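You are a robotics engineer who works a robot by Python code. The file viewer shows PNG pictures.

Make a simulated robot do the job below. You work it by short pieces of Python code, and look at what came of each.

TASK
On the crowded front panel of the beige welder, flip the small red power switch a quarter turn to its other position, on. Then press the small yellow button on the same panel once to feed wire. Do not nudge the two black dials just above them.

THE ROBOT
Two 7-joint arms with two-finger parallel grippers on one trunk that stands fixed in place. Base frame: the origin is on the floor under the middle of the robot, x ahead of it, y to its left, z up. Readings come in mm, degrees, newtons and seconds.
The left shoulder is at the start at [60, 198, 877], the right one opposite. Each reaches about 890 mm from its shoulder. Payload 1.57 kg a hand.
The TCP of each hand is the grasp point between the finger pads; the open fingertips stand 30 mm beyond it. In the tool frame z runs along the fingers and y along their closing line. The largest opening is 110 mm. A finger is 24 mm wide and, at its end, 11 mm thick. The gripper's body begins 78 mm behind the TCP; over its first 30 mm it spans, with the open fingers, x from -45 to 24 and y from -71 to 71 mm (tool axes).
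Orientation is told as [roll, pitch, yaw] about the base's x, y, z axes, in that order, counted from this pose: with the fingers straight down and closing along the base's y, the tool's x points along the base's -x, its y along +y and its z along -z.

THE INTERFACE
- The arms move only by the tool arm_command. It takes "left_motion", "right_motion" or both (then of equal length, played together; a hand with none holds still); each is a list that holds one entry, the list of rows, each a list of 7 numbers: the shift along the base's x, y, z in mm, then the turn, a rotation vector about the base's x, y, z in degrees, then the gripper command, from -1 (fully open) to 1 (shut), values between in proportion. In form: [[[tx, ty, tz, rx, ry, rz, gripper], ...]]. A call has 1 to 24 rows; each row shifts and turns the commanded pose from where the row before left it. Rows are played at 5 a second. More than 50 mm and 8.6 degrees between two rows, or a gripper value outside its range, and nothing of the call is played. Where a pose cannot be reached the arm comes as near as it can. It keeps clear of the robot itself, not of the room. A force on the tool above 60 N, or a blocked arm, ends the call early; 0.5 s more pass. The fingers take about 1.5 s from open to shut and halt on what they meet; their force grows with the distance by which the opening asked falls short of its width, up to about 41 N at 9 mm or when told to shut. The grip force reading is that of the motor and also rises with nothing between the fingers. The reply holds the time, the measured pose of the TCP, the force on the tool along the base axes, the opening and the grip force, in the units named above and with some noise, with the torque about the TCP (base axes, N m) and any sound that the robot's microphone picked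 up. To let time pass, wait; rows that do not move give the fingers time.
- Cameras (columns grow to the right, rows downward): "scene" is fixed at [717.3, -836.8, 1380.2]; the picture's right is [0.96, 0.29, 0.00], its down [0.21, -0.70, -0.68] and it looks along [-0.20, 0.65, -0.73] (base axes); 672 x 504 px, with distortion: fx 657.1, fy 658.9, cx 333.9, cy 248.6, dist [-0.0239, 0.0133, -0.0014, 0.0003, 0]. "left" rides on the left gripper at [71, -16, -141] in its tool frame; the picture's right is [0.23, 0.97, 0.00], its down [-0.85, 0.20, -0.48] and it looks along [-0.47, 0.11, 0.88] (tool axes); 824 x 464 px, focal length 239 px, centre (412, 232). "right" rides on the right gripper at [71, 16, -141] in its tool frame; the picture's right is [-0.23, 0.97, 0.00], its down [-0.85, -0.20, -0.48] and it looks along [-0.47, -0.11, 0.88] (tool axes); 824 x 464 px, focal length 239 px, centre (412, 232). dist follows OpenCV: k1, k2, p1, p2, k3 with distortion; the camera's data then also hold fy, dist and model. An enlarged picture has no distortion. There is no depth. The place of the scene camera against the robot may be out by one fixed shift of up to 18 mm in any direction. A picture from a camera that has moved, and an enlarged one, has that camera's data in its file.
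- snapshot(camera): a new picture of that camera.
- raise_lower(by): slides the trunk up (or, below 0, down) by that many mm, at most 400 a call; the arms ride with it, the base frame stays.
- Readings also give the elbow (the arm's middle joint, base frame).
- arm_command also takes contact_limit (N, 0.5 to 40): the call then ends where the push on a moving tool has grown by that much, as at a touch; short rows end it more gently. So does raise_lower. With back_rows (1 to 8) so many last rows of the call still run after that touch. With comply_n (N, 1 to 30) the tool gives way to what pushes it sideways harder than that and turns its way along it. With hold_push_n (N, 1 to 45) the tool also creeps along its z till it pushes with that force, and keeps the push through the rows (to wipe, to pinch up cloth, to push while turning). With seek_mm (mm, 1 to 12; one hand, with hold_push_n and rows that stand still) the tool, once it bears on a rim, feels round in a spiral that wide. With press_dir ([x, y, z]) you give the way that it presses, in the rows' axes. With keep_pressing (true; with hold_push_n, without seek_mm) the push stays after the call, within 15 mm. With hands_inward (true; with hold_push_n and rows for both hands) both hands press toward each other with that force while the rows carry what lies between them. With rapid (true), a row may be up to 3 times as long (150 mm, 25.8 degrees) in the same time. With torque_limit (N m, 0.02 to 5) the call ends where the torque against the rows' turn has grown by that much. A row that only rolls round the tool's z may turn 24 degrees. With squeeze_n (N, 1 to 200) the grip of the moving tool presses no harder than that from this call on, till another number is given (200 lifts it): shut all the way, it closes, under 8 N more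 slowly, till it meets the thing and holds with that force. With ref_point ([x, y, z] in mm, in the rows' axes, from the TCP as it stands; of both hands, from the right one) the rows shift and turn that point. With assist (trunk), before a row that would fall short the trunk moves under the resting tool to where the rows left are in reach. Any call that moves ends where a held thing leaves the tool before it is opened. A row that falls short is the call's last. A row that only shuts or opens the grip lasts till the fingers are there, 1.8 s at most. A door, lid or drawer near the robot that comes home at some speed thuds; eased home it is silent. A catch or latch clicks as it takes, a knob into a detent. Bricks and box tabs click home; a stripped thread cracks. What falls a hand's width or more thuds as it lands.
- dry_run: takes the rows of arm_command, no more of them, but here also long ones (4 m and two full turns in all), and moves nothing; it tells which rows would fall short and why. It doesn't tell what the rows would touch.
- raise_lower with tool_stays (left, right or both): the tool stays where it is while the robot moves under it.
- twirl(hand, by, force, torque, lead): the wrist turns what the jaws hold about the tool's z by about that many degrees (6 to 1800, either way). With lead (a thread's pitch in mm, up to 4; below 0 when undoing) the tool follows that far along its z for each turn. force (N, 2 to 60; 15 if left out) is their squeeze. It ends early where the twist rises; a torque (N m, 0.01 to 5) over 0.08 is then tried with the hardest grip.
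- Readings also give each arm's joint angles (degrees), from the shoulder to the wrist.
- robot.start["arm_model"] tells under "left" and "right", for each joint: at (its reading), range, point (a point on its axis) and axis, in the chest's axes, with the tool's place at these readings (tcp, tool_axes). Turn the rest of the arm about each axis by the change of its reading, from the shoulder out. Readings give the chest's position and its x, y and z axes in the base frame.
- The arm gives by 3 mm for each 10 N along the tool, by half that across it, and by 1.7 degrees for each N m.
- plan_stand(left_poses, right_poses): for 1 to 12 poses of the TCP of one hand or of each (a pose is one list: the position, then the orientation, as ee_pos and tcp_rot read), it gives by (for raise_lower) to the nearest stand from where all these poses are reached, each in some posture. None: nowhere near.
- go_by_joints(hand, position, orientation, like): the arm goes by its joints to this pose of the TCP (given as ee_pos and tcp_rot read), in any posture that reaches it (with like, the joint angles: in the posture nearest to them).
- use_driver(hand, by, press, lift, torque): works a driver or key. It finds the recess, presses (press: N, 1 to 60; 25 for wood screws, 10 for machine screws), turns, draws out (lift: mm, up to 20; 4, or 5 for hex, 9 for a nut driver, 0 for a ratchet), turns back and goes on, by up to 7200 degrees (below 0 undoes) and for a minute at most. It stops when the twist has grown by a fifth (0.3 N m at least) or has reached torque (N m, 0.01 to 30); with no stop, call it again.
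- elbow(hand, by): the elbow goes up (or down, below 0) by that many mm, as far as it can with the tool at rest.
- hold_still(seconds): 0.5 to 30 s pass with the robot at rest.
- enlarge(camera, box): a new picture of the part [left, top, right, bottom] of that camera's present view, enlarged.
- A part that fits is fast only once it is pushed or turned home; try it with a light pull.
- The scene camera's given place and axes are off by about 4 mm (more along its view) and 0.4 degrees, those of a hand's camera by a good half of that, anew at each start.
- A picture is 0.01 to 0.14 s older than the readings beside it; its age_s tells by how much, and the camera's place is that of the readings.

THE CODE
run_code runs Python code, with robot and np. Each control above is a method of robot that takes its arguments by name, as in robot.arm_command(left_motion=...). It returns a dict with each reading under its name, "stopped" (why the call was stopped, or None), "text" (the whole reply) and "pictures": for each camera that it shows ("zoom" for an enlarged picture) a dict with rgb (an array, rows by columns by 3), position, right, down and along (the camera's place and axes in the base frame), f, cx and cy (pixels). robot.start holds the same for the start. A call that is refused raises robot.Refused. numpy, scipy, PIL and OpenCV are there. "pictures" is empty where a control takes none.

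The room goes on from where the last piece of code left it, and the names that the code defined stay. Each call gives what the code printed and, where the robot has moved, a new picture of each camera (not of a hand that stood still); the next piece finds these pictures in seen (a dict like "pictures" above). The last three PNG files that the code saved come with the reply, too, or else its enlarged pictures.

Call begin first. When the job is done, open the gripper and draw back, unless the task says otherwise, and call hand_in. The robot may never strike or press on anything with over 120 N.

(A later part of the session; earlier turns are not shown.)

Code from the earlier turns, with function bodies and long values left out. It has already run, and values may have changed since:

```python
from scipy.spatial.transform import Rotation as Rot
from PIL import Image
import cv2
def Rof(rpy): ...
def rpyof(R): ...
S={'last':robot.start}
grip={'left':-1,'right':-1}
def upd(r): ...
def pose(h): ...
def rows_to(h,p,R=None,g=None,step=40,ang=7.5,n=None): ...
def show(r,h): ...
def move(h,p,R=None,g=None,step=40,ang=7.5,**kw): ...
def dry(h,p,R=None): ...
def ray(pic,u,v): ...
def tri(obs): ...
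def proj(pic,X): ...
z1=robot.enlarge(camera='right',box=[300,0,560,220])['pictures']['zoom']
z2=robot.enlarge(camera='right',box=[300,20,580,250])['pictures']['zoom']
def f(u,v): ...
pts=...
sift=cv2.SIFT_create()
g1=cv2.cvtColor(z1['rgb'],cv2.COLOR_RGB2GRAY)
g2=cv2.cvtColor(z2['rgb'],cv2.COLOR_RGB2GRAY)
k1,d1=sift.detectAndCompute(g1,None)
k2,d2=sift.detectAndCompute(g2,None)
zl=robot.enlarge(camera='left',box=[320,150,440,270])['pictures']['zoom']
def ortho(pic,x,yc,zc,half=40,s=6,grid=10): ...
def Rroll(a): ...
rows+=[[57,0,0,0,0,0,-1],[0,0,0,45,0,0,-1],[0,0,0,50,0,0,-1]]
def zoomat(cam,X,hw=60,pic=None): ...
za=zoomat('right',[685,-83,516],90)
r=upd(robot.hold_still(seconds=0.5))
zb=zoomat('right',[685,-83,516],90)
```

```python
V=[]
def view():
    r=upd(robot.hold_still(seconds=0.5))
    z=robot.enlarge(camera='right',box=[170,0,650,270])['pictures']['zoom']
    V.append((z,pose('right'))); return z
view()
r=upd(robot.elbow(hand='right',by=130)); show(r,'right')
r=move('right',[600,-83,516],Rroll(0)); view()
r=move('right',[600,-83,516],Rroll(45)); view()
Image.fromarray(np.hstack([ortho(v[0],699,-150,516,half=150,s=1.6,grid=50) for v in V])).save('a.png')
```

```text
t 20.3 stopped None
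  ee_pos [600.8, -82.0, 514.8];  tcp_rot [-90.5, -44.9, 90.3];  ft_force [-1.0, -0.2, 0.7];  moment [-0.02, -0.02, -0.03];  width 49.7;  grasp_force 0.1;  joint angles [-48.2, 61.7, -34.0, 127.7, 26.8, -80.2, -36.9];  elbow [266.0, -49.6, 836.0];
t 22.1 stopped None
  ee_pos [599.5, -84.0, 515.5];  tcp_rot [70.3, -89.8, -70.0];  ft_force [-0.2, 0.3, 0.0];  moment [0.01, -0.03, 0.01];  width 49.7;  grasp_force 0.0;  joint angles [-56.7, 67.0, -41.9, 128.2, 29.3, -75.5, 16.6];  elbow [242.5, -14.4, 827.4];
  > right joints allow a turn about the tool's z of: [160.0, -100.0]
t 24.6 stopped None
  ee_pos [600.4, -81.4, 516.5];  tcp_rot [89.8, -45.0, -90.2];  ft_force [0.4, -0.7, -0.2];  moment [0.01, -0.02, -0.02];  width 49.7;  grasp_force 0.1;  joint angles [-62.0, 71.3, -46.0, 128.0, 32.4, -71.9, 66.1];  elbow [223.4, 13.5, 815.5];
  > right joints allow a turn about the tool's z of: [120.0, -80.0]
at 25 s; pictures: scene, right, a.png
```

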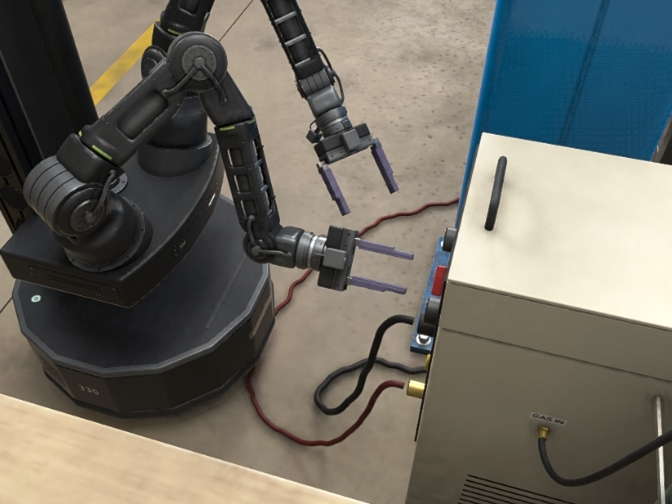

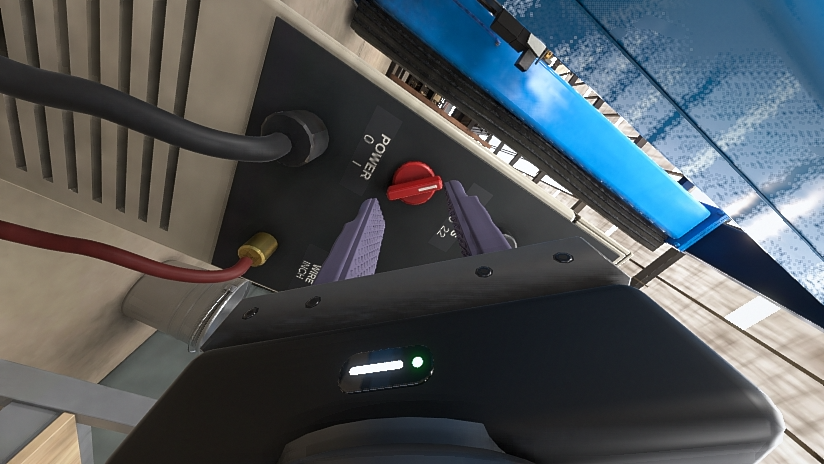

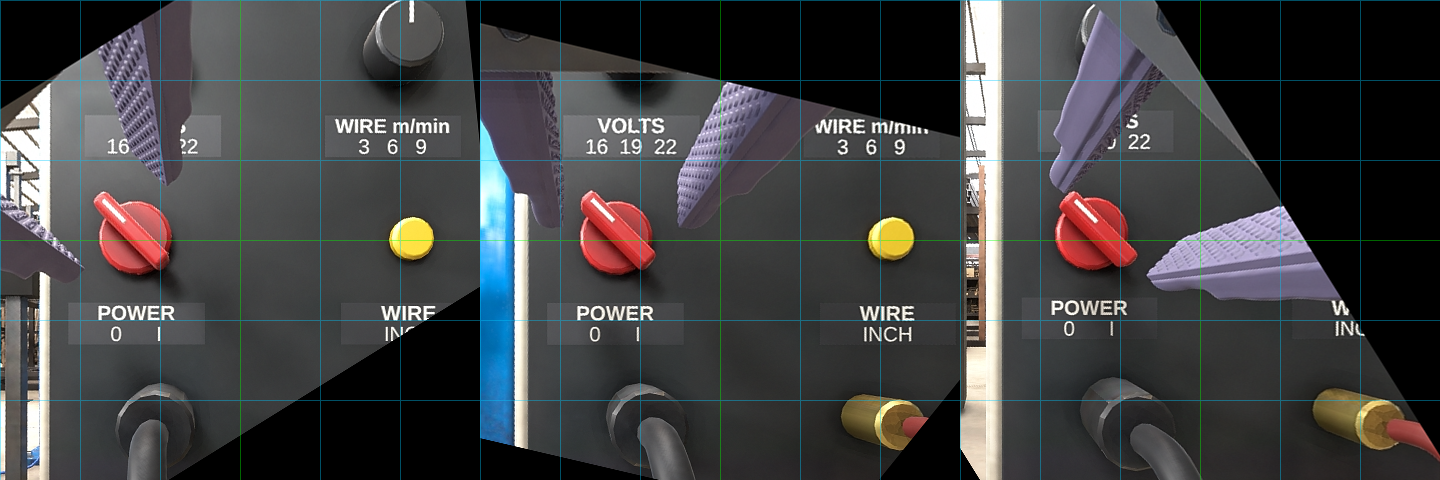

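```python
from scipy.optimize import least_squares
def orth(pic,x,yc,zc,hy,hz,s=5):
    yy=yc+hy-(np.arange(int(2*hy*s))+.5)/s; zz=zc+hz-(np.arange(int(2*hz*s))+.5)/s
    Y,Z=np.meshgrid(yy,zz)
    D=np.stack([np.full_like(Y,x),Y,Z],-1)-pic['position']; w=D@pic['along']
    u=pic['cx']+pic['f']*(D@pic['right'])/w; v=pic['cy']+pic['f']*(D@pic['down'])/w
    return cv2.remap(cv2.cvtColor(pic['rgb'],cv2.COLOR_RGB2GRAY),u.astype('f4'),v.astype('f4'),cv2.INTER_CUBIC)
views=[z1,z2,za,zb]+[v[0] for v in V]
ref=V[1][0]
feat=[(699,-70,470,11,7),(699,-98,470,11,7),(699,-72,457,7,7),(699,-115,574,10,7),(699,-73,574,10,7),(699,-94,587,20,7),(699,-254,464,20,14),(699,-244,574,22,7),(671,-74,526,8,8)]
obs=[]
for j,(x,y,z,hy,hz) in enumerate(feat):
    T=orth(ref,x,y,z,hy,hz); line=[]
    for i,p in enumerate(views):
        I=orth(p,x,y,z,hy+8,hz+8)
        m=cv2.matchTemplate(I,T,cv2.TM_CCOEFF_NORMED); _,mx,_,(a,b)=cv2.minMaxLoc(m)
        dy=-(a-40)/5; dz=-(b-40)/5
        if mx>0.8:
            obs.append((i,j,*proj(p,[x,y+dy,z+dz]))); line.append((i,round(mx,2),dy,dz))
    print(j,line)
def corr(p,c):
    A=np.array([p['right'],p['down'],p['along']]).T
    B=A@Rot.from_rotvec(c[3:6],degrees=True).as_matrix()
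    return {**p,'position':p['position']+A@c[:3],'right':B[:,0],'down':B[:,1],'along':B[:,2]}
def res(q):
    c=q[:6];X=q[6:].reshape(-1,3);out=[]
    cv=[corr(p,c) for p in views]
    for i,j,u,v in obs:
        uu,vv=proj(cv[i],X[j]); k=250/cv[i]['f']/0.4
        out+=[(uu-u)*k,(vv-v)*k]
    return np.r_[out,c[:3]/2.5,c[3:]/0.25]
q=least_squares(res,np.r_[np.zeros(6),np.array(feat)[:,:3].ravel()],loss='soft_l1')
C=q.x[:6];print(np.round(C,2).tolist(),q.x[6:].reshape(-1,3),np.std(q.fun))
Image.fromarray(np.vstack([np.hstack([ortho(corr(p,C),x,-83,516,s=4) for p in (z1,z2,za,zb)]) for x in (671,692)])).save('a.png')
```

```text
0 [(1, 0.98, 2.6, -0.2), (2, 0.91, 3.4, 2.8), (3, 0.96, -0.6, 0.2), (4, 0.99, -0.8, 0.2), (5, 1.0, 0.0, 0.0), (6, 0.99, 3.6, 3.4)]
1 [(1, 0.99, 2.4, 0.0), (2, 0.95, 3.4, 2.8), (4, 0.99, -0.8, 0.2), (5, 1.0, 0.0, 0.0), (6, 0.98, 3.8, 3.4)]
2 [(1, 0.98, 2.6, -0.2), (2, 0.83, 3.4, 2.8), (4, 0.98, -0.8, 0.2), (5, 1.0, 0.0, 0.0), (6, 0.99, 3.6, 3.6)]
3 [(0, 0.96, 0.8, 0.2), (2, 0.9, 3.4, 2.8), (5, 1.0, 0.0, 0.0), (6, 0.96, 3.8, 3.2)]
4 [(0, 0.96, 1.0, 0.2), (3, 0.9, -0.6, 0.2), (4, 0.93, -0.8, 0.2), (5, 1.0, 0.0, 0.0)]
5 [(0, 0.95, 0.8, 0.2), (5, 1.0, 0.0, 0.0)]
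6 [(0, 0.98, 0.2, -0.2), (1, 0.98, 1.6, 0.2), (5, 1.0, 0.0, 0.0)]
7 [(0, 0.95, 0.0, 0.4), (1, 0.96, 1.6, 0.6), (4, 0.97, -0.8, 0.2), (5, 1.0, 0.0, 0.0)]
8 [(0, 0.84, 0.6, 1.2), (1, 0.85, 2.0, 0.8), (2, 0.83, 3.8, 3.0), (3, 0.86, -1.2, 0.2), (4, 0.88, -1.4, 0.0), (5, 1.0, 0.0, 0.0), (6, 0.85, 4.0, 3.4)]
[-0.67, 3.09, 3.51, 0.18, -0.2, 0.36] [[ 699.4  -69.8  473.9]
 [ 699.9  -97.7  473.7]
 [ 699.4  -71.8  460.9]
 [ 701.  -115.9  577.5]
 [ 700.7  -73.6  577.8]
 [ 700.7  -95.7  590.3]
 [ 700.1 -254.4  466.3]
 [ 701.1 -244.8  576.7]
 [ 673.9  -74.3  530.3]] 1.5027642979087388
at 25 s; pictures: a.png
```

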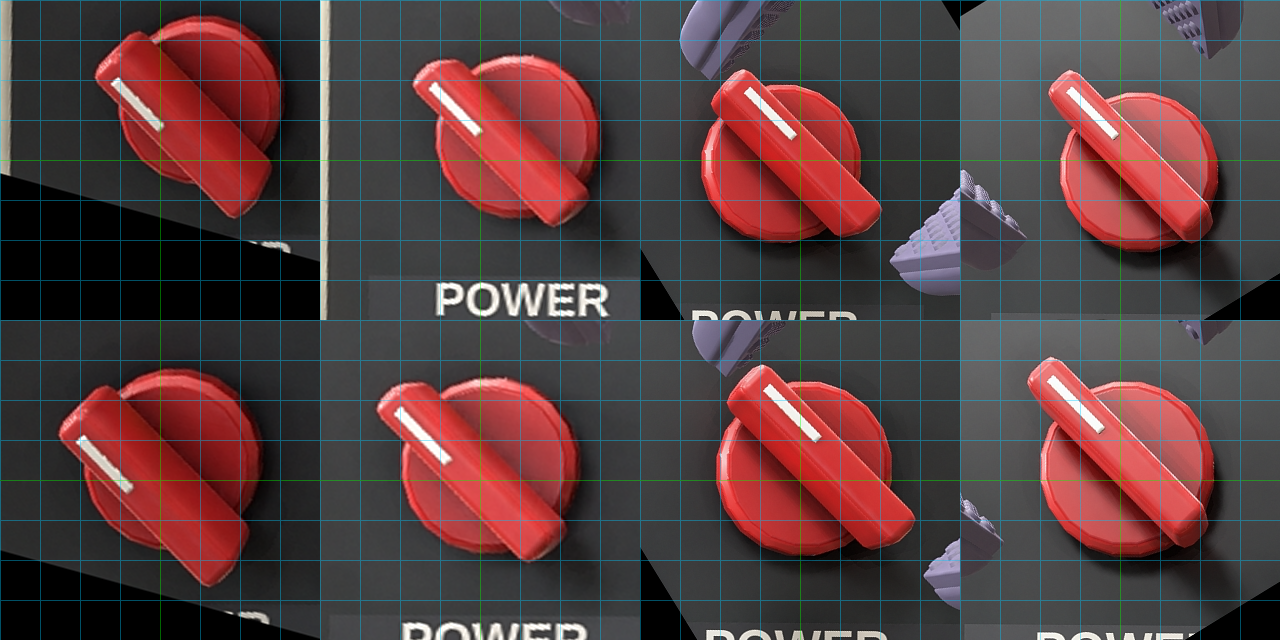

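```python
r=upd(robot.raise_lower(by=-70,tool_stays='both')); show(r,'right'); show(r,'left')
r=move('right',[625,-84.5,518.5],Rroll(-45),ang=6)
r=upd(robot.hold_still(seconds=0.5)); show(r,'right')
zc=zoomat('right',[680,-84,518],75)
def overlay(z,c=None):
    p,R=pose('right'); w=S['last']['right_width']; im=z['rgb'].copy()
    for zz,col in ((z,(0,255,0)),(corr(z,C),(0,255,255))):
        for sy in (-1,1):
            a=proj(zz,p+R@[12,sy*w/2,30]);b=proj(zz,p+R@[-12,sy*w/2,30])
            cv2.line(im,tuple(map(int,a)),tuple(map(int,b)),col,1)
        for d in (674,694):
            X=p+R[:,2]*(d-p[0])/R[0,2]
            cv2.circle(im,tuple(map(int,proj(zz,X))),3,col,1)
    return im
Image.fromarray(overlay(zc)).save('a.png')
Image.fromarray(np.hstack([ortho(corr(zc,C),x,-84.5,518.5,s=5) for x in (674,694)])).save('b.png')
```

```text
t 26.8 stopped None
  ee_pos [599.3, -82.2, 517.9];  tcp_rot [89.8, -45.1, -90.2];  ft_force [-0.1, -0.1, 0.6];  moment [-0.02, 0.02, -0.01];  width 49.7;  grasp_force 0.1;  joint angles [-69.6, 60.0, -53.4, 132.6, 27.9, -64.6, 62.2];  elbow [186.6, -10.9, 798.1];
t 26.8 stopped None
  ee_pos [490.5, 139.1, 490.1];  tcp_rot [0.1, -50.3, -39.9];  ft_force [0.2, 0.3, -0.3];  moment [-0.02, 0.0, 0.0];  width 110.0;  grasp_force 0.1;  joint angles [-28.6, 1.6, -36.0, 138.1, -102.9, -19.9, 56.0];  elbow [103.0, 303.4, 877.1];
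t 30.3 stopped None
  ee_pos [624.9, -84.5, 516.3];  tcp_rot [-89.2, -45.0, 89.5];  ft_force [0.1, -0.8, -0.3];  moment [0.04, -0.01, -0.02];  width 49.7;  grasp_force 0.1;  joint angles [-82.1, 92.2, -72.6, 128.1, 22.9, -48.8, 9.2];  elbow [137.7, 89.2, 668.6];
  > right joints allow a turn about the tool's z of: [250.0, 0.0]
t 30.8 stopped None
  ee_pos [624.8, -84.6, 516.2];  tcp_rot [-89.1, -45.2, 89.6];  ft_force [0.2, -0.5, 0.2];  moment [0.01, 0.0, 0.01];  width 49.7;  grasp_force 0.1;  joint angles [-82.1, 92.2, -72.5, 128.1, 23.0, -48.7, 9.2];  elbow [136.7, 90.5, 671.3];
at 31 s; pictures: scene, right, a.png, b.png
```

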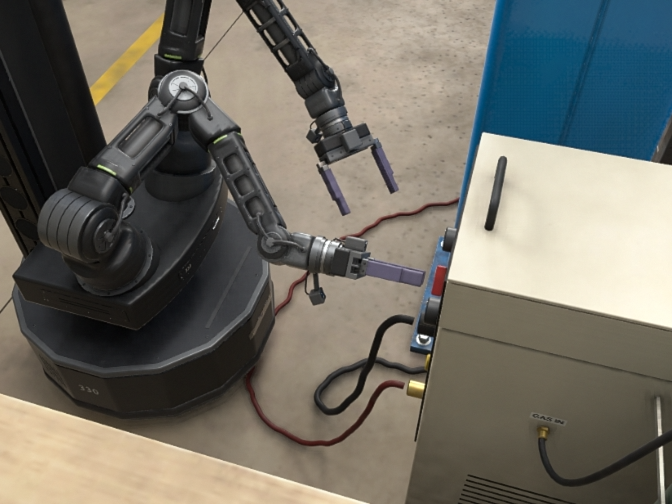

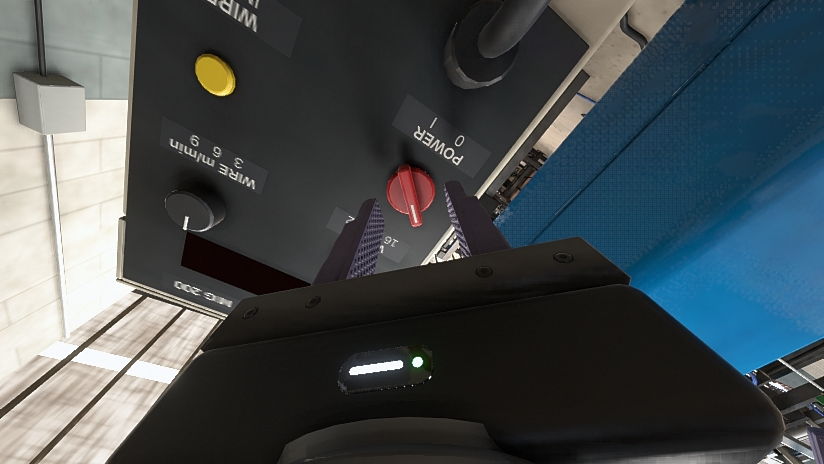

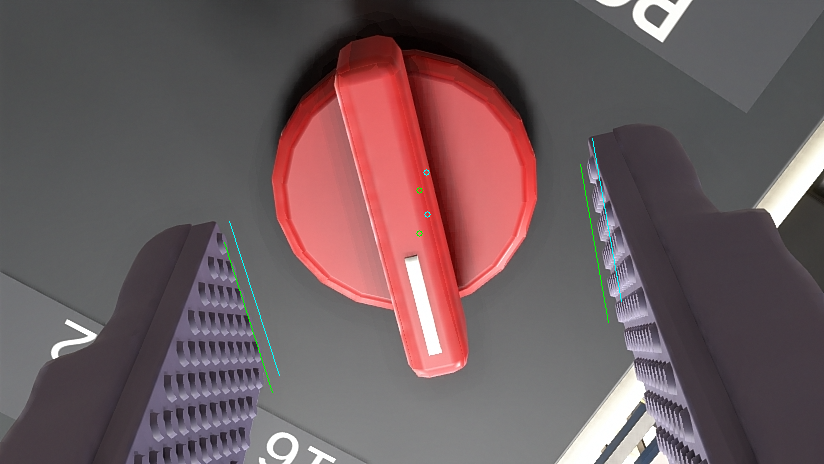

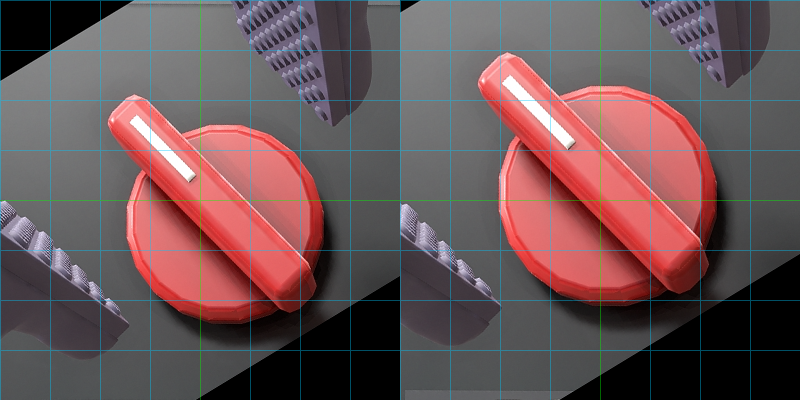

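```python
r=upd(robot.elbow(hand='right',by=130)); show(r,'right')
r=move('right',[645,-84.5,518.3],Rroll(-45),step=10,contact_limit=5)
r=upd(robot.hold_still(seconds=0.5)); show(r,'right')
zc=zoomat('right',[680,-84,518],75)
Image.fromarray(overlay(zc)).save('a.png')
Image.fromarray(np.hstack([ortho(corr(zc,C),x,-84.5,518.5,s=5) for x in (674,694)])).save('b.png')
```

```text
t 32.2 stopped None
  ee_pos [624.8, -84.5, 516.3];  tcp_rot [-89.2, -45.1, 89.6];  ft_force [0.5, 0.6, -0.3];  moment [0.0, -0.01, -0.01];  width 49.7;  grasp_force 0.0;  joint angles [-66.6, 61.5, -54.5, 128.1, 25.0, -62.2, -26.4];  elbow [196.7, -12.8, 793.4];
t 33.5 stopped None
  ee_pos [645.1, -85.8, 519.3];  tcp_rot [-89.8, -45.1, 89.9];  ft_force [-1.0, 0.5, -0.1];  moment [-0.01, 0.0, -0.06];  width 49.7;  grasp_force 0.1;  joint angles [-64.3, 62.5, -54.7, 124.1, 24.0, -60.7, -26.3];  elbow [209.8, -14.8, 786.2];
  > right joints allow a turn about the tool's z of: [330.0, -100.0]
t 34.0 stopped None
  ee_pos [645.3, -85.8, 518.2];  tcp_rot [-90.3, -45.2, 90.0];  ft_force [-0.5, -0.3, 0.4];  moment [0.01, -0.03, -0.01];  width 49.7;  grasp_force 0.0;  joint angles [-64.5, 62.9, -54.5, 124.0, 25.2, -60.9, -26.5];  elbow [209.6, -12.4, 786.2];
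at 34 s; pictures: scene, right, a.png, b.png
```

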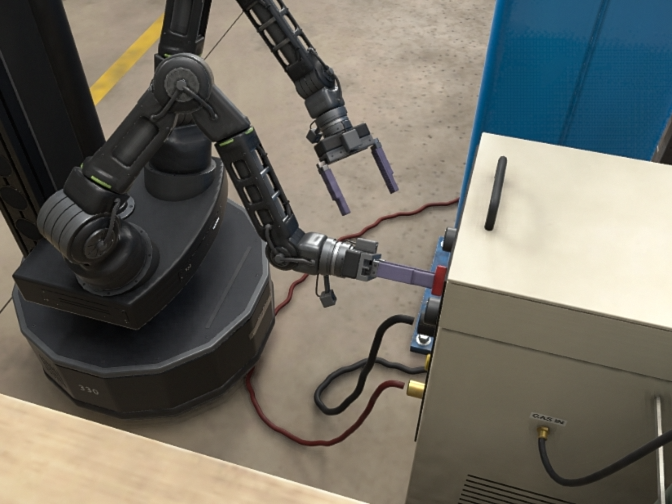

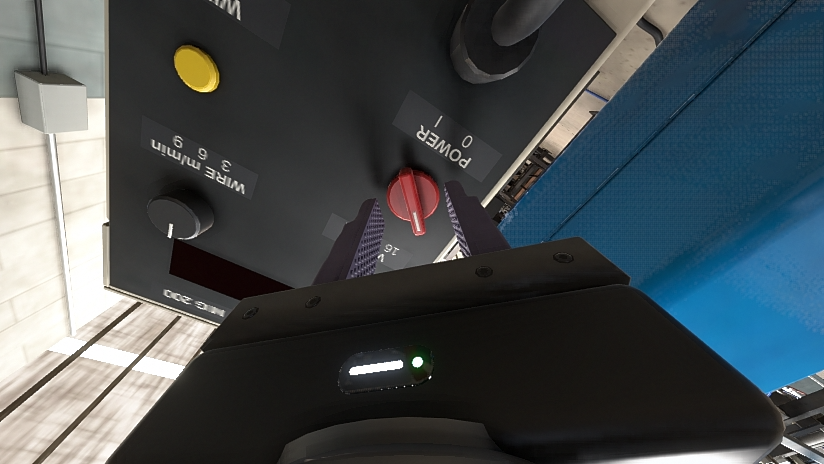

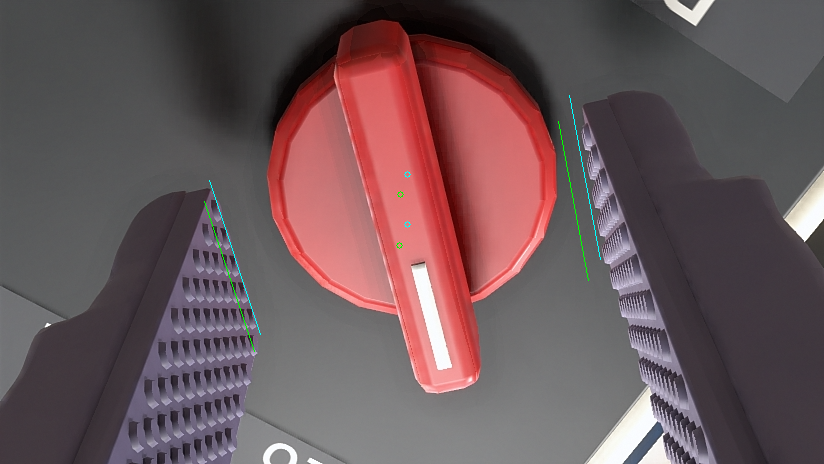

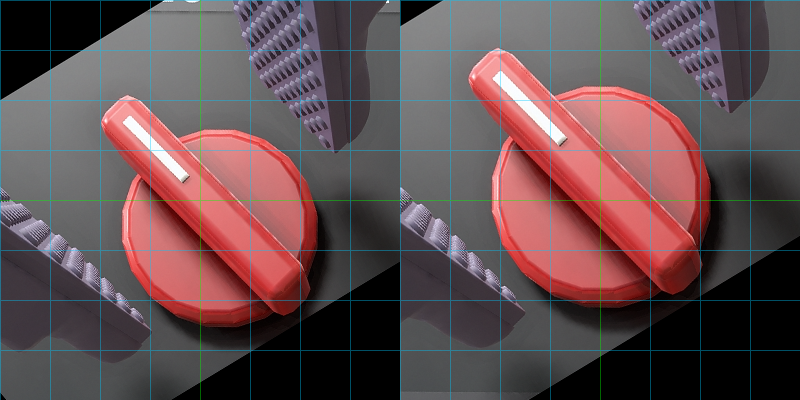

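```python
r=upd(robot.arm_command(right_motion=[[[4.5,0,0,0,0,0,0.1]]*3+[[0,0,0,0,0,0,0.1]]*2],contact_limit=5)); show(r,'right')
if not r['stopped']:
    r=upd(robot.arm_command(right_motion=[[[0,0,0,0,0,0,0.65]]])); show(r,'right')
    r=upd(robot.arm_command(right_motion=[[[0,0,0,0,0,0,1]]*6],squeeze_n=25)); show(r,'right'); grip['right']=1
zc=zoomat('right',[680,-84,518],75)
```

```text
t 35.1 stopped None
  ee_pos [658.7, -85.2, 520.1];  tcp_rot [-90.3, -45.3, 89.8];  ft_force [0.2, 0.1, -0.6];  moment [0.01, 0.0, -0.03];  width 49.7;  grasp_force 0.0;  joint angles [-62.9, 63.6, -54.4, 121.1, 24.8, -59.5, -26.8];  elbow [217.4, -16.2, 782.2];
  > right joints allow a turn about the tool's z of: [330.0, -110.0]
t 36.1 stopped None
  ee_pos [658.7, -83.9, 518.0];  tcp_rot [-90.3, -45.3, 89.8];  ft_force [-0.3, 0.2, -1.4];  moment [0.0, -0.02, 0.01];  width 19.8;  grasp_force 0.1;  joint angles [-62.8, 63.7, -54.4, 120.9, 24.9, -59.5, -26.8];  elbow [217.4, -16.2, 782.2];
  > right joints allow a turn about the tool's z of: [330.0, -110.0]
t 38.1 stopped None
  ee_pos [659.7, -86.7, 520.4];  tcp_rot [-90.1, -45.2, 89.9];  ft_force [-2.0, -0.8, 3.5];  moment [0.02, 0.19, -0.17];  width 9.8;  grasp_force 24.6;  joint angles [-62.8, 63.3, -54.6, 121.2, 23.9, -59.4, -26.6];  elbow [217.6, -18.4, 781.4];
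  > right joints allow a turn about the tool's z of: [330.0, -120.0]
at 38 s; pictures: scene, right, 061_zoom.png
```

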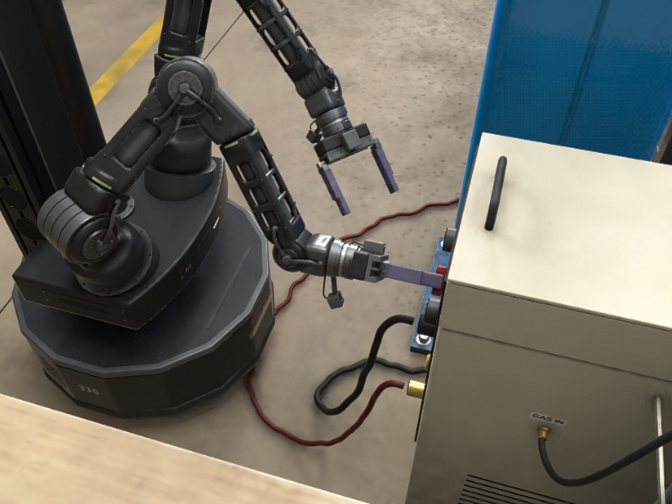

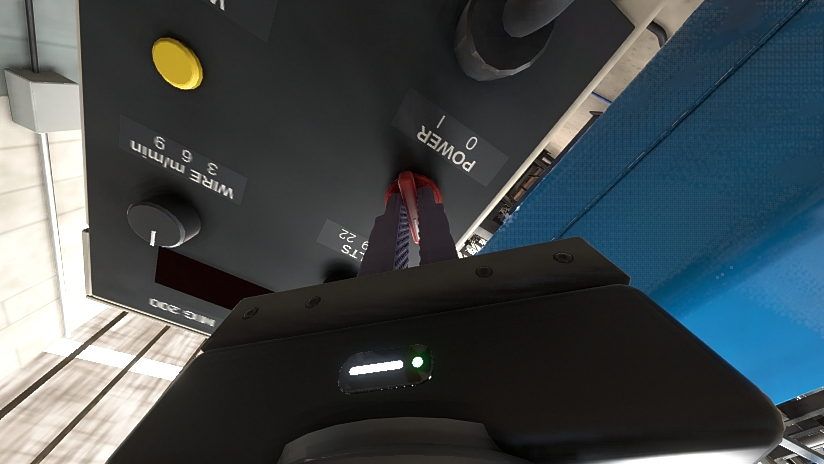

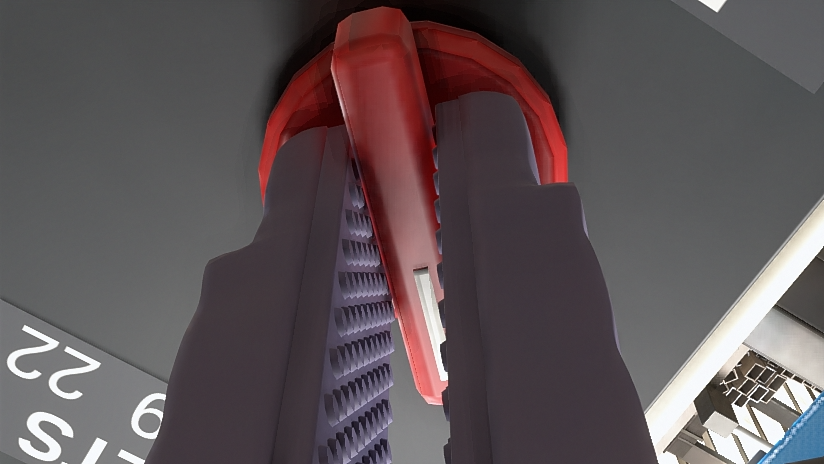

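```python
for k in range(3):
    r=upd(robot.arm_command(right_motion=[[[0,0,0,3,0,0,1]]*5],torque_limit=0.8)); show(r,'right')
    if r['stopped'] or np.linalg.norm(r['right_ft_force'])>15: break
zc=zoomat('right',[680,-84,518],75)
```

```text
t 39.4 stopped None
  ee_pos [659.7, -86.7, 520.3];  tcp_rot [-90.3, -59.6, 90.2];  ft_force [1.8, -0.7, 1.0];  moment [0.01, -0.04, 0.05];  width 9.8;  grasp_force 25.6;  joint angles [-59.3, 59.2, -50.4, 121.3, 23.3, -61.5, -17.2];  elbow [225.5, -34.6, 793.3];
  > right joints allow a turn about the tool's z of: [320.0, -130.0]
t 40.6 stopped None
  ee_pos [659.7, -86.6, 520.3];  tcp_rot [-90.5, -74.9, 90.3];  ft_force [1.6, -0.3, 3.1];  moment [-0.01, 0.05, -0.09];  width 9.8;  grasp_force 24.9;  joint angles [-55.3, 55.5, -45.9, 121.2, 22.6, -63.3, -6.8];  elbow [234.5, -59.3, 801.5];
  > right joints allow a turn about the tool's z of: [300.0, -150.0]
t 41.8 stopped None
  ee_pos [659.7, -86.5, 520.3];  tcp_rot [162.5, -89.9, -162.7];  ft_force [0.3, -1.2, 3.9];  moment [-0.08, 0.01, -0.14];  width 9.8;  grasp_force 25.4;  joint angles [-51.2, 52.4, -41.2, 121.2, 21.9, -64.9, 4.0];  elbow [241.3, -78.3, 810.6];
  > right joints allow a turn about the tool's z of: [290.0, -160.0]
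at 42 s; pictures: scene, right, 067_zoom.png
```

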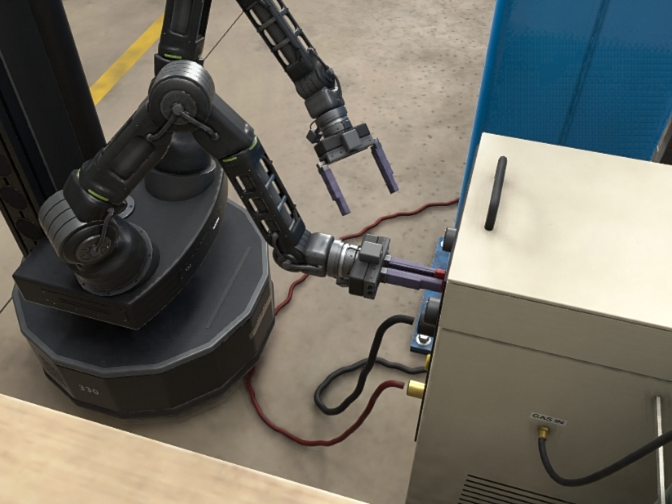

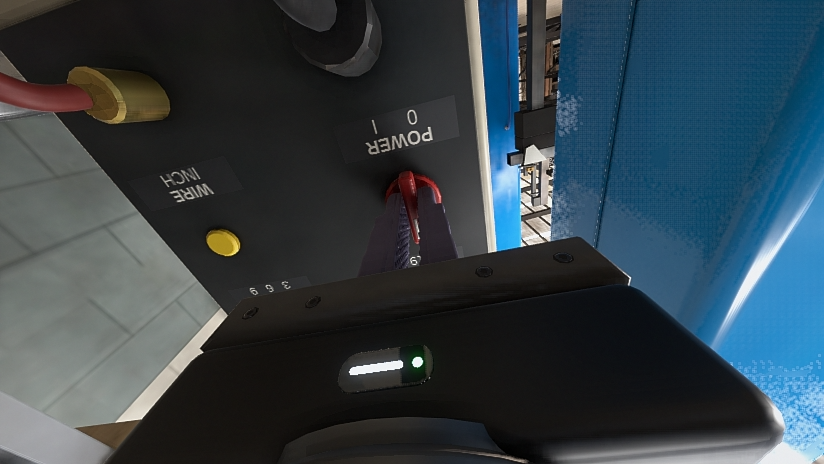

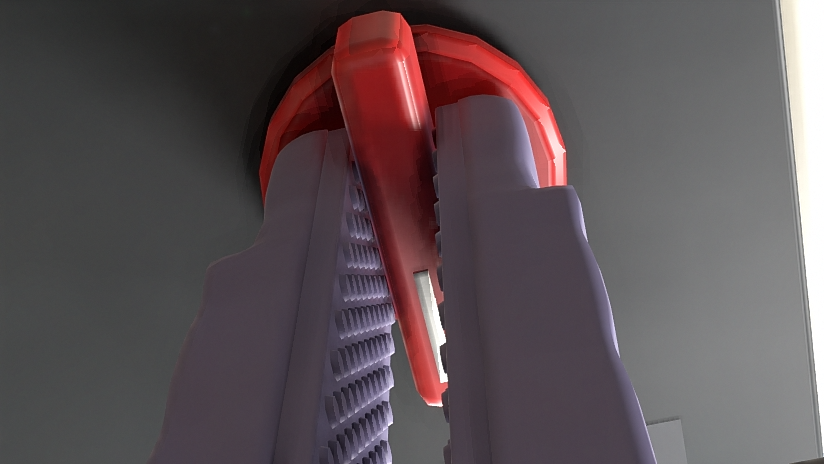

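```python
for k in range(3):
    r=upd(robot.arm_command(right_motion=[[[0,0,0,3,0,0,1]]*5],torque_limit=0.5)); show(r,'right')
    if r['stopped'] or np.linalg.norm(r['right_ft_force'])>15: break
r=upd(robot.hold_still(seconds=0.5)); show(r,'right')
zc=zoomat('right',[680,-84,518],75)
```

```text
t 43.2 stopped None
  ee_pos [659.7, -86.4, 520.2];  tcp_rot [91.0, -74.7, -91.0];  ft_force [2.7, -0.2, 2.6];  moment [-0.07, 0.24, -0.04];  width 9.8;  grasp_force 25.2;  joint angles [-47.0, 49.8, -36.5, 121.2, 21.0, -66.5, 15.2];  elbow [248.6, -100.0, 813.6];
  > right joints allow a turn about the tool's z of: [270.0, -180.0]
t 44.5 stopped None
  ee_pos [659.7, -86.3, 520.3];  tcp_rot [90.4, -59.8, -90.5];  ft_force [4.4, -0.4, 2.1];  moment [-0.02, -0.28, -0.2];  width 9.8;  grasp_force 24.9;  joint angles [-44.1, 48.1, -33.2, 121.2, 20.5, -67.2, 27.4];  elbow [252.0, -112.8, 812.6];
  > right joints allow a turn about the tool's z of: [260.0, -190.0]
t 45.8 stopped None
  ee_pos [659.7, -86.3, 520.4];  tcp_rot [90.0, -45.1, -90.3];  ft_force [1.6, -0.9, 4.1];  moment [-0.02, 0.12, 0.07];  width 9.8;  grasp_force 24.9;  joint angles [-40.0, 46.3, -28.7, 121.2, 19.7, -68.2, 38.7];  elbow [256.4, -127.2, 813.9];
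  > right joints allow a turn about the tool's z of: [250.0, -210.0]
t 46.3 stopped None
  ee_pos [659.7, -86.3, 520.4];  tcp_rot [90.2, -44.9, -90.4];  ft_force [2.3, -1.0, 3.6];  moment [-0.01, -0.02, 0.14];  width 9.8;  grasp_force 24.7;  joint angles [-40.0, 46.2, -28.7, 121.2, 19.6, -68.2, 38.7];  elbow [255.9, -129.6, 814.1];
at 46 s; pictures: scene, right, 074_zoom.png
```

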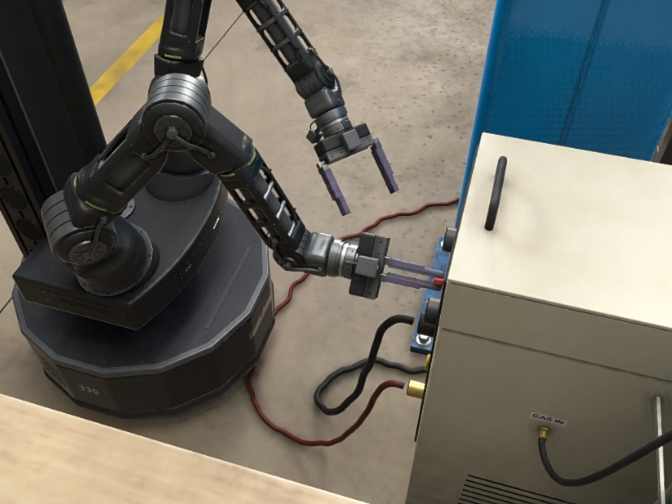

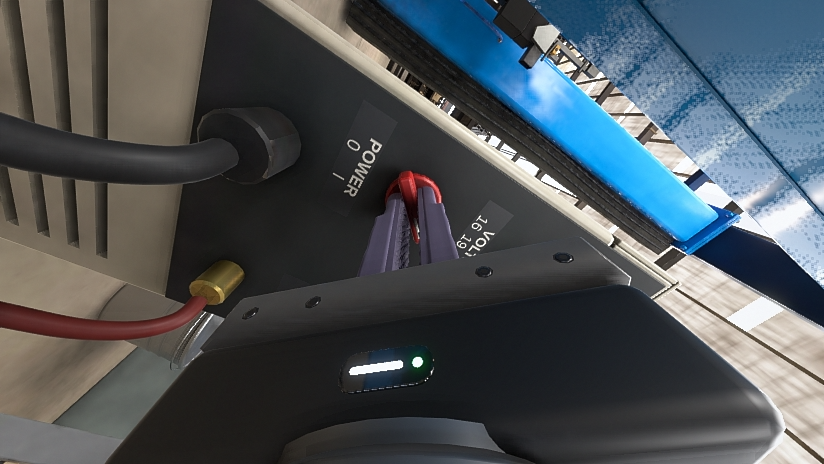

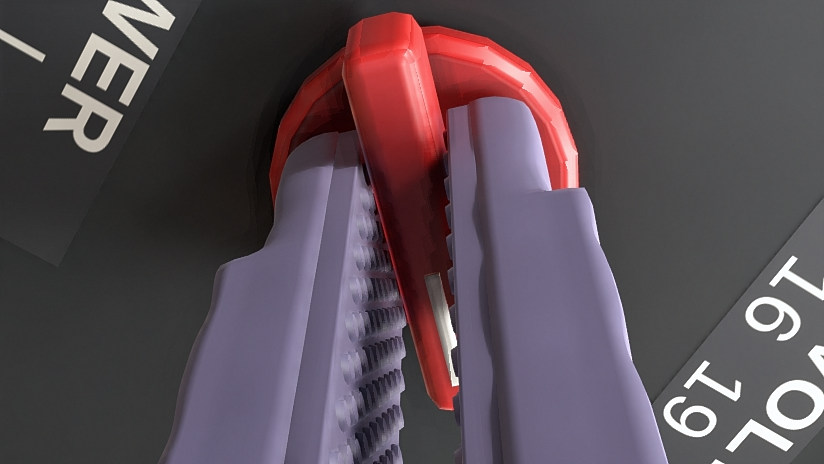

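```python
r=upd(robot.arm_command(right_motion=[[[0,0,0,0,0,0,0.3]]])); show(r,'right'); grip['right']=0.3
r=upd(robot.arm_command(right_motion=[[[-15,0,0,0,0,0,0.3]]*4])); show(r,'right')
r=move('right',[590,-168,570],Rof([0,-85,0]),g=-1,step=20,ang=5)
r=upd(robot.hold_still(seconds=0.5)); show(r,'right')
zd=robot.enlarge(camera='right',box=[170,0,650,270])['pictures']['zoom']
Image.fromarray(zd['rgb']).rotate(180).save('a.png')
Image.fromarray(np.hstack([ortho(corr(zd,C),x,y,518.5,s=5) for x,y in ((674,-84.5),(692,-255))])).save('b.png')
```

```text
t 47.5 stopped None
  ee_pos [659.0, -85.2, 520.3];  tcp_rot [89.9, -45.1, -90.1];  ft_force [0.3, 0.2, -0.4];  moment [0.03, -0.03, -0.04];  width 38.9;  grasp_force 0.0;  joint angles [-40.1, 46.1, -28.7, 121.4, 19.6, -68.1, 38.7];  elbow [258.1, -128.7, 817.8];
  > right joints allow a turn about the tool's z of: [250.0, -210.0]
t 48.7 stopped None
  ee_pos [598.9, -83.0, 519.4];  tcp_rot [90.0, -45.0, -89.9];  ft_force [0.0, 0.6, -1.0];  moment [0.0, 0.04, 0.0];  width 38.9;  grasp_force 0.0;  joint angles [-43.3, 41.7, -27.4, 133.0, 21.9, -75.4, 38.3];  elbow [237.6, -135.2, 833.5];
  > right joints allow a turn about the tool's z of: [150.0, -190.0]
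t 51.1 stopped None
  ee_pos [590.6, -169.9, 569.0];  tcp_rot [-1.1, -84.9, 0.8];  ft_force [0.6, -0.1, -0.2];  moment [0.0, 0.0, 0.03];  width 109.9;  grasp_force 0.0;  joint angles [-54.6, 24.8, -50.9, 139.8, 7.6, -59.2, -4.4];  elbow [169.2, -190.0, 876.0];
  > right joints allow a turn about the tool's z of: [190.0, -220.0]
t 51.6 stopped None
  ee_pos [590.8, -170.0, 569.2];  tcp_rot [0.4, -85.0, -0.9];  ft_force [0.6, 0.4, -0.1];  moment [0.0, -0.01, -0.04];  width 109.9;  grasp_force 0.1;  joint angles [-54.6, 24.9, -50.8, 139.8, 7.8, -59.3, -4.3];  elbow [172.9, -189.5, 874.8];
at 52 s; pictures: scene, right, a.png, b.png
```

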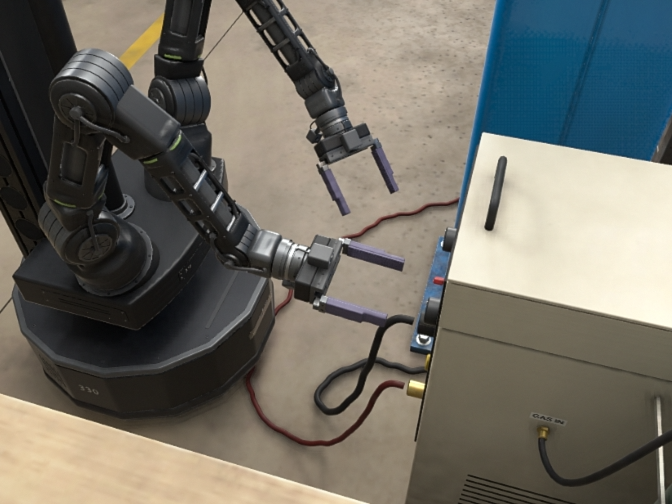

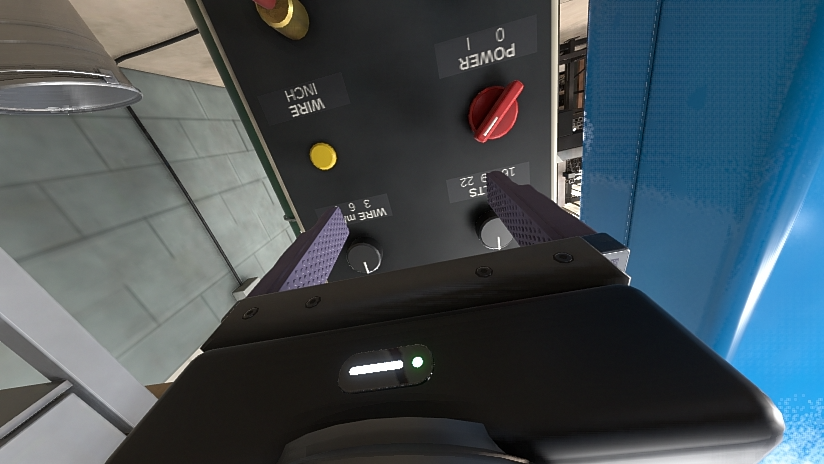

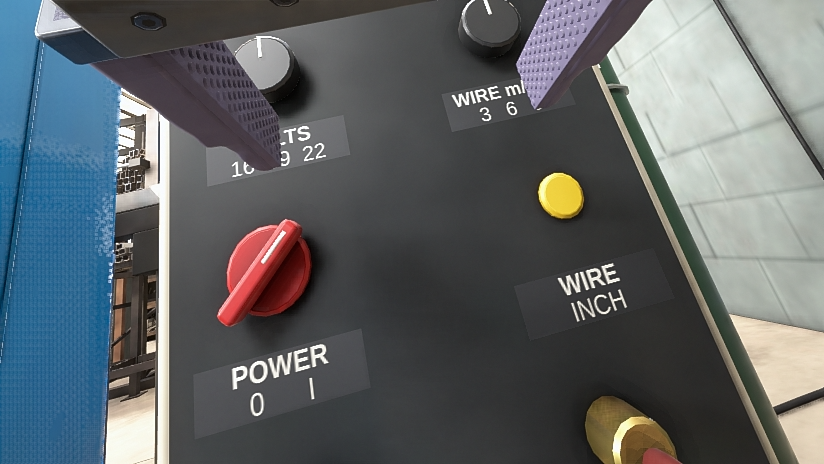

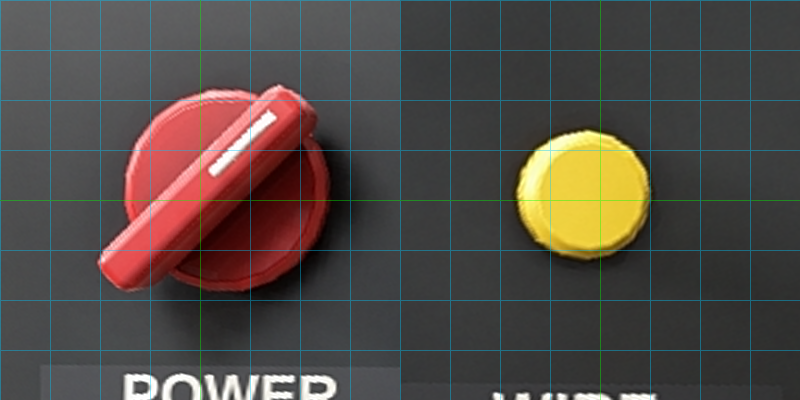

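```python
r=move('right',[595,-168,650],Rof([0,-85,0]),step=20,ang=5)
ze=robot.enlarge(camera='right',box=[170,0,650,270])['pictures']['zoom']
Image.fromarray(ze['rgb']).rotate(180).save('a.png')
r=move('right',[600,-254,519],Rroll(0),g=1,step=20,ang=5)
r=move('right',[635,-254,519],Rroll(0),step=15,ang=5)
r=upd(robot.hold_still(seconds=0.7)); show(r,'right')
zf=zoomat('right',[692,-254,519],75)
Image.fromarray(overlay(zf)).save('b.png')
Image.fromarray(np.hstack([ortho(corr(p,C),692,-254,519,s=5) for p in (z1,zd,zf)])).save('c.png')
```

```text
t 52.9 stopped None
  ee_pos [595.6, -167.4, 653.0];  tcp_rot [0.2, -84.9, -0.3];  ft_force [-0.4, 0.1, 0.1];  moment [0.02, 0.01, 0.0];  width 109.9;  grasp_force 0.1;  joint angles [-65.0, 6.1, -55.1, 136.4, 16.0, -45.2, -25.5];  elbow [112.2, -267.6, 884.2];
  > right joints allow a turn about the tool's z of: [200.0, -280.0]
t 55.0 stopped None
  ee_pos [598.0, -253.6, 516.4];  tcp_rot [111.4, -89.6, -111.2];  ft_force [-0.1, 1.4, -0.3];  moment [0.0, -0.01, 0.01];  width 56.7;  grasp_force 0.1;  joint angles [-33.4, 39.0, -50.5, 136.1, -9.1, -78.6, 11.4];  elbow [253.4, -190.8, 828.7];
  > right joints allow a turn about the tool's z of: [190.0, -260.0]
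t 56.2 stopped None
  ee_pos [636.7, -254.4, 519.1];  tcp_rot [-120.4, -89.7, 120.2];  ft_force [0.6, 0.3, -0.6];  moment [-0.02, -0.01, -0.02];  width 20.1;  grasp_force 0.4;  joint angles [-32.1, 41.1, -48.8, 128.9, -7.8, -73.5, 12.0];  elbow [261.8, -186.4, 819.5];
  > right joints allow a turn about the tool's z of: [310.0, -260.0]
t 57.0 stopped None
  ee_pos [636.7, -254.6, 519.4];  tcp_rot [-77.9, -89.7, 77.9];  ft_force [0.4, 0.0, -0.6];  moment [0.01, 0.01, 0.0];  width 0.0;  grasp_force 0.0;  joint angles [-32.2, 40.9, -48.9, 129.0, -7.9, -73.2, 11.9];  elbow [259.8, -184.9, 819.4];
at 57 s; pictures: scene, right, a.png, b.png, c.png
```

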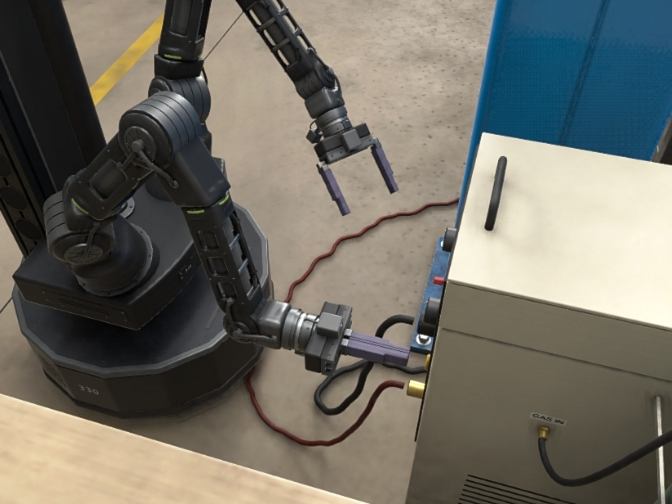

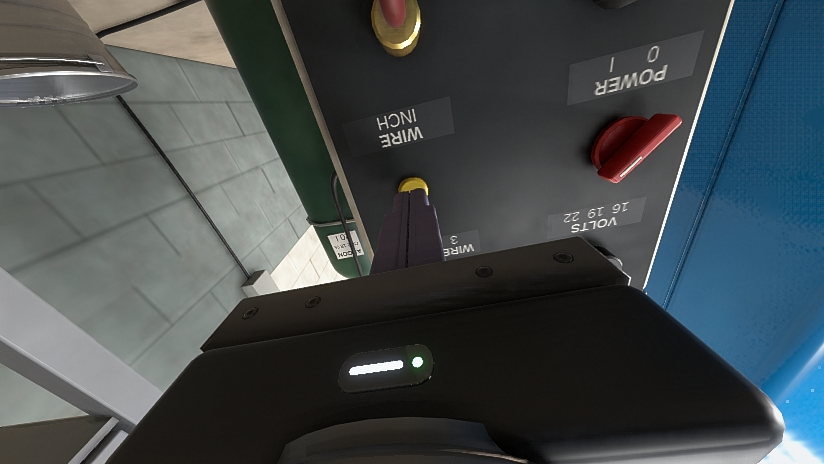

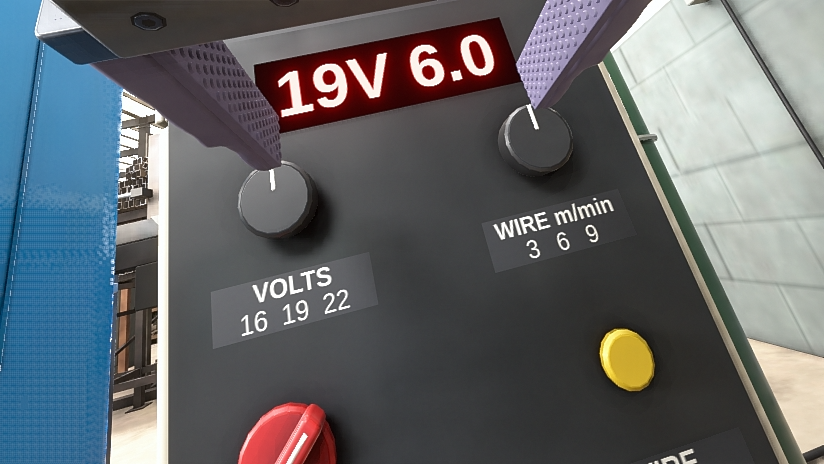

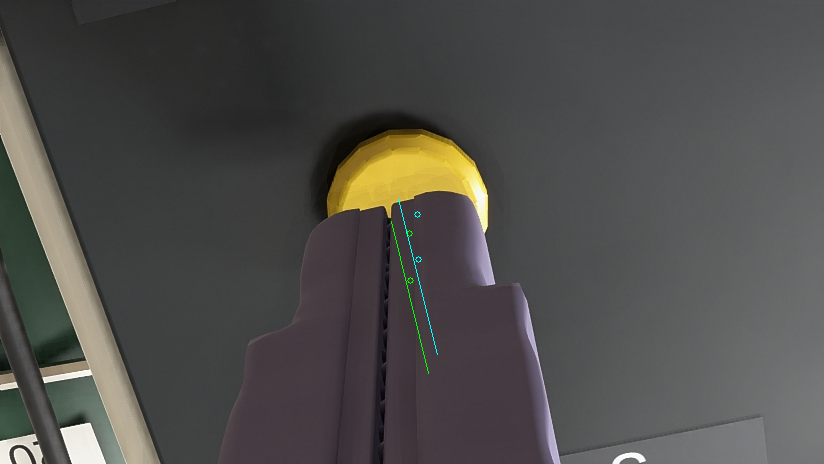

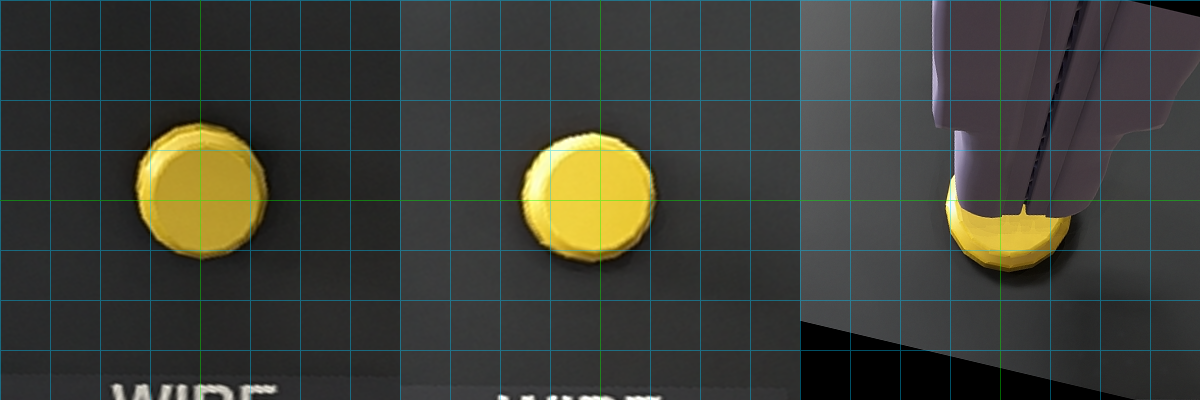

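```python
r=upd(robot.arm_command(right_motion=[[[5,0,-0.1,0,0,0,1]]*3+[[0,0,0,0,0,0,1]]],contact_limit=4)); show(r,'right')
if not r['stopped']:
    r=upd(robot.arm_command(right_motion=[[[1.1,0,0,0,0,0,1]]*20],contact_limit=12)); show(r,'right')
    print(r['text'])
    zp=robot.enlarge(camera='right',box=[340,150,490,235])['pictures']['zoom']
    sp=robot.enlarge(camera='scene',box=[385,325,465,385])['pictures']['zoom']
    r=upd(robot.arm_command(right_motion=[[[-10,0,0,0,0,0,1]]*4])); show(r,'right')
    sq=robot.enlarge(camera='scene',box=[385,325,465,385])['pictures']['zoom']
```

```text
t 58.0 stopped None
  ee_pos [649.4, -253.9, 518.9];  tcp_rot [-84.1, -89.9, 84.2];  ft_force [0.1, 0.0, 0.2];  moment [0.0, -0.06, 0.0];  width 0.0;  grasp_force 0.1;  joint angles [-31.4, 42.1, -48.1, 126.2, -7.5, -71.6, 12.3];  elbow [262.5, -185.0, 818.8];
  > right joints allow a turn about the tool's z of: [310.0, -260.0]
t 62.2 stopped None
  ee_pos [667.9, -254.4, 518.9];  tcp_rot [-82.0, -89.8, 82.1];  ft_force [-10.3, 0.4, 1.4];  moment [-0.02, -0.03, 0.01];  width 0.0;  grasp_force 0.1;  joint angles [-30.9, 44.4, -48.2, 122.2, -7.0, -69.5, 13.9];  elbow [273.6, -178.5, 811.5];
  > right joints allow a turn about the tool's z of: [310.0, -260.0]
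  > heard: click
time: 62.2
left_ee_pos: [490.2, 138.7, 489.8]
left_tcp_rot: [0.1, -50.3, -39.9]
left_ft_force: [-0.4, -0.7, 0.8]
left_moment: [0.02, 0.0, -0.02]
left_width: 110.0
left_grasp_force: 0.1
left_joint angles: [-28.6, 1.6, -36.1, 138.1, -102.9, -20.0, 56.0]
left_elbow: [101.5, 303.7, 875.0]
right_ee_pos: [667.9, -254.4, 518.9]
right_tcp_rot: [-82.0, -89.8, 82.1]
right_ft_force: [-10.3, 0.4, 1.4]
right_moment: [-0.02, -0.03, 0.01]
right_width: 0.0
right_grasp_force: 0.1
right_joint angles: [-30.9, 44.4, -48.2, 122.2, -7.0, -69.5, 13.9]
right_elbow: [273.6, -178.5, 811.5]
right joints allow a turn about the tool's z of: [310.0, -260.0]
trunk travel left (down, up): [-35.0, 555.0]
chest position: [1.0, -0.3, 587.0]
chest axes: [[1.0, -0.0002, -0.0008], [0.0002, 1.0, -0.0003], [0.0008, 0.0003, 1.0]]
heard: click
t 63.4 stopped None
  ee_pos [631.4, -256.0, 518.9];  tcp_rot [-83.6, -89.8, 83.6];  ft_force [-0.3, -0.5, 0.1];  moment [-0.01, 0.0, 0.0];  width 0.0;  grasp_force 0.1;  joint angles [-32.5, 40.7, -49.3, 129.9, -7.9, -73.8, 11.9];  elbow [256.9, -186.3, 821.8];
  > right joints allow a turn about the tool's z of: [310.0, -260.0]
at 63 s; pictures: scene, right, 092_zoom.png, 093_zoom.png, 095_zoom.png
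```

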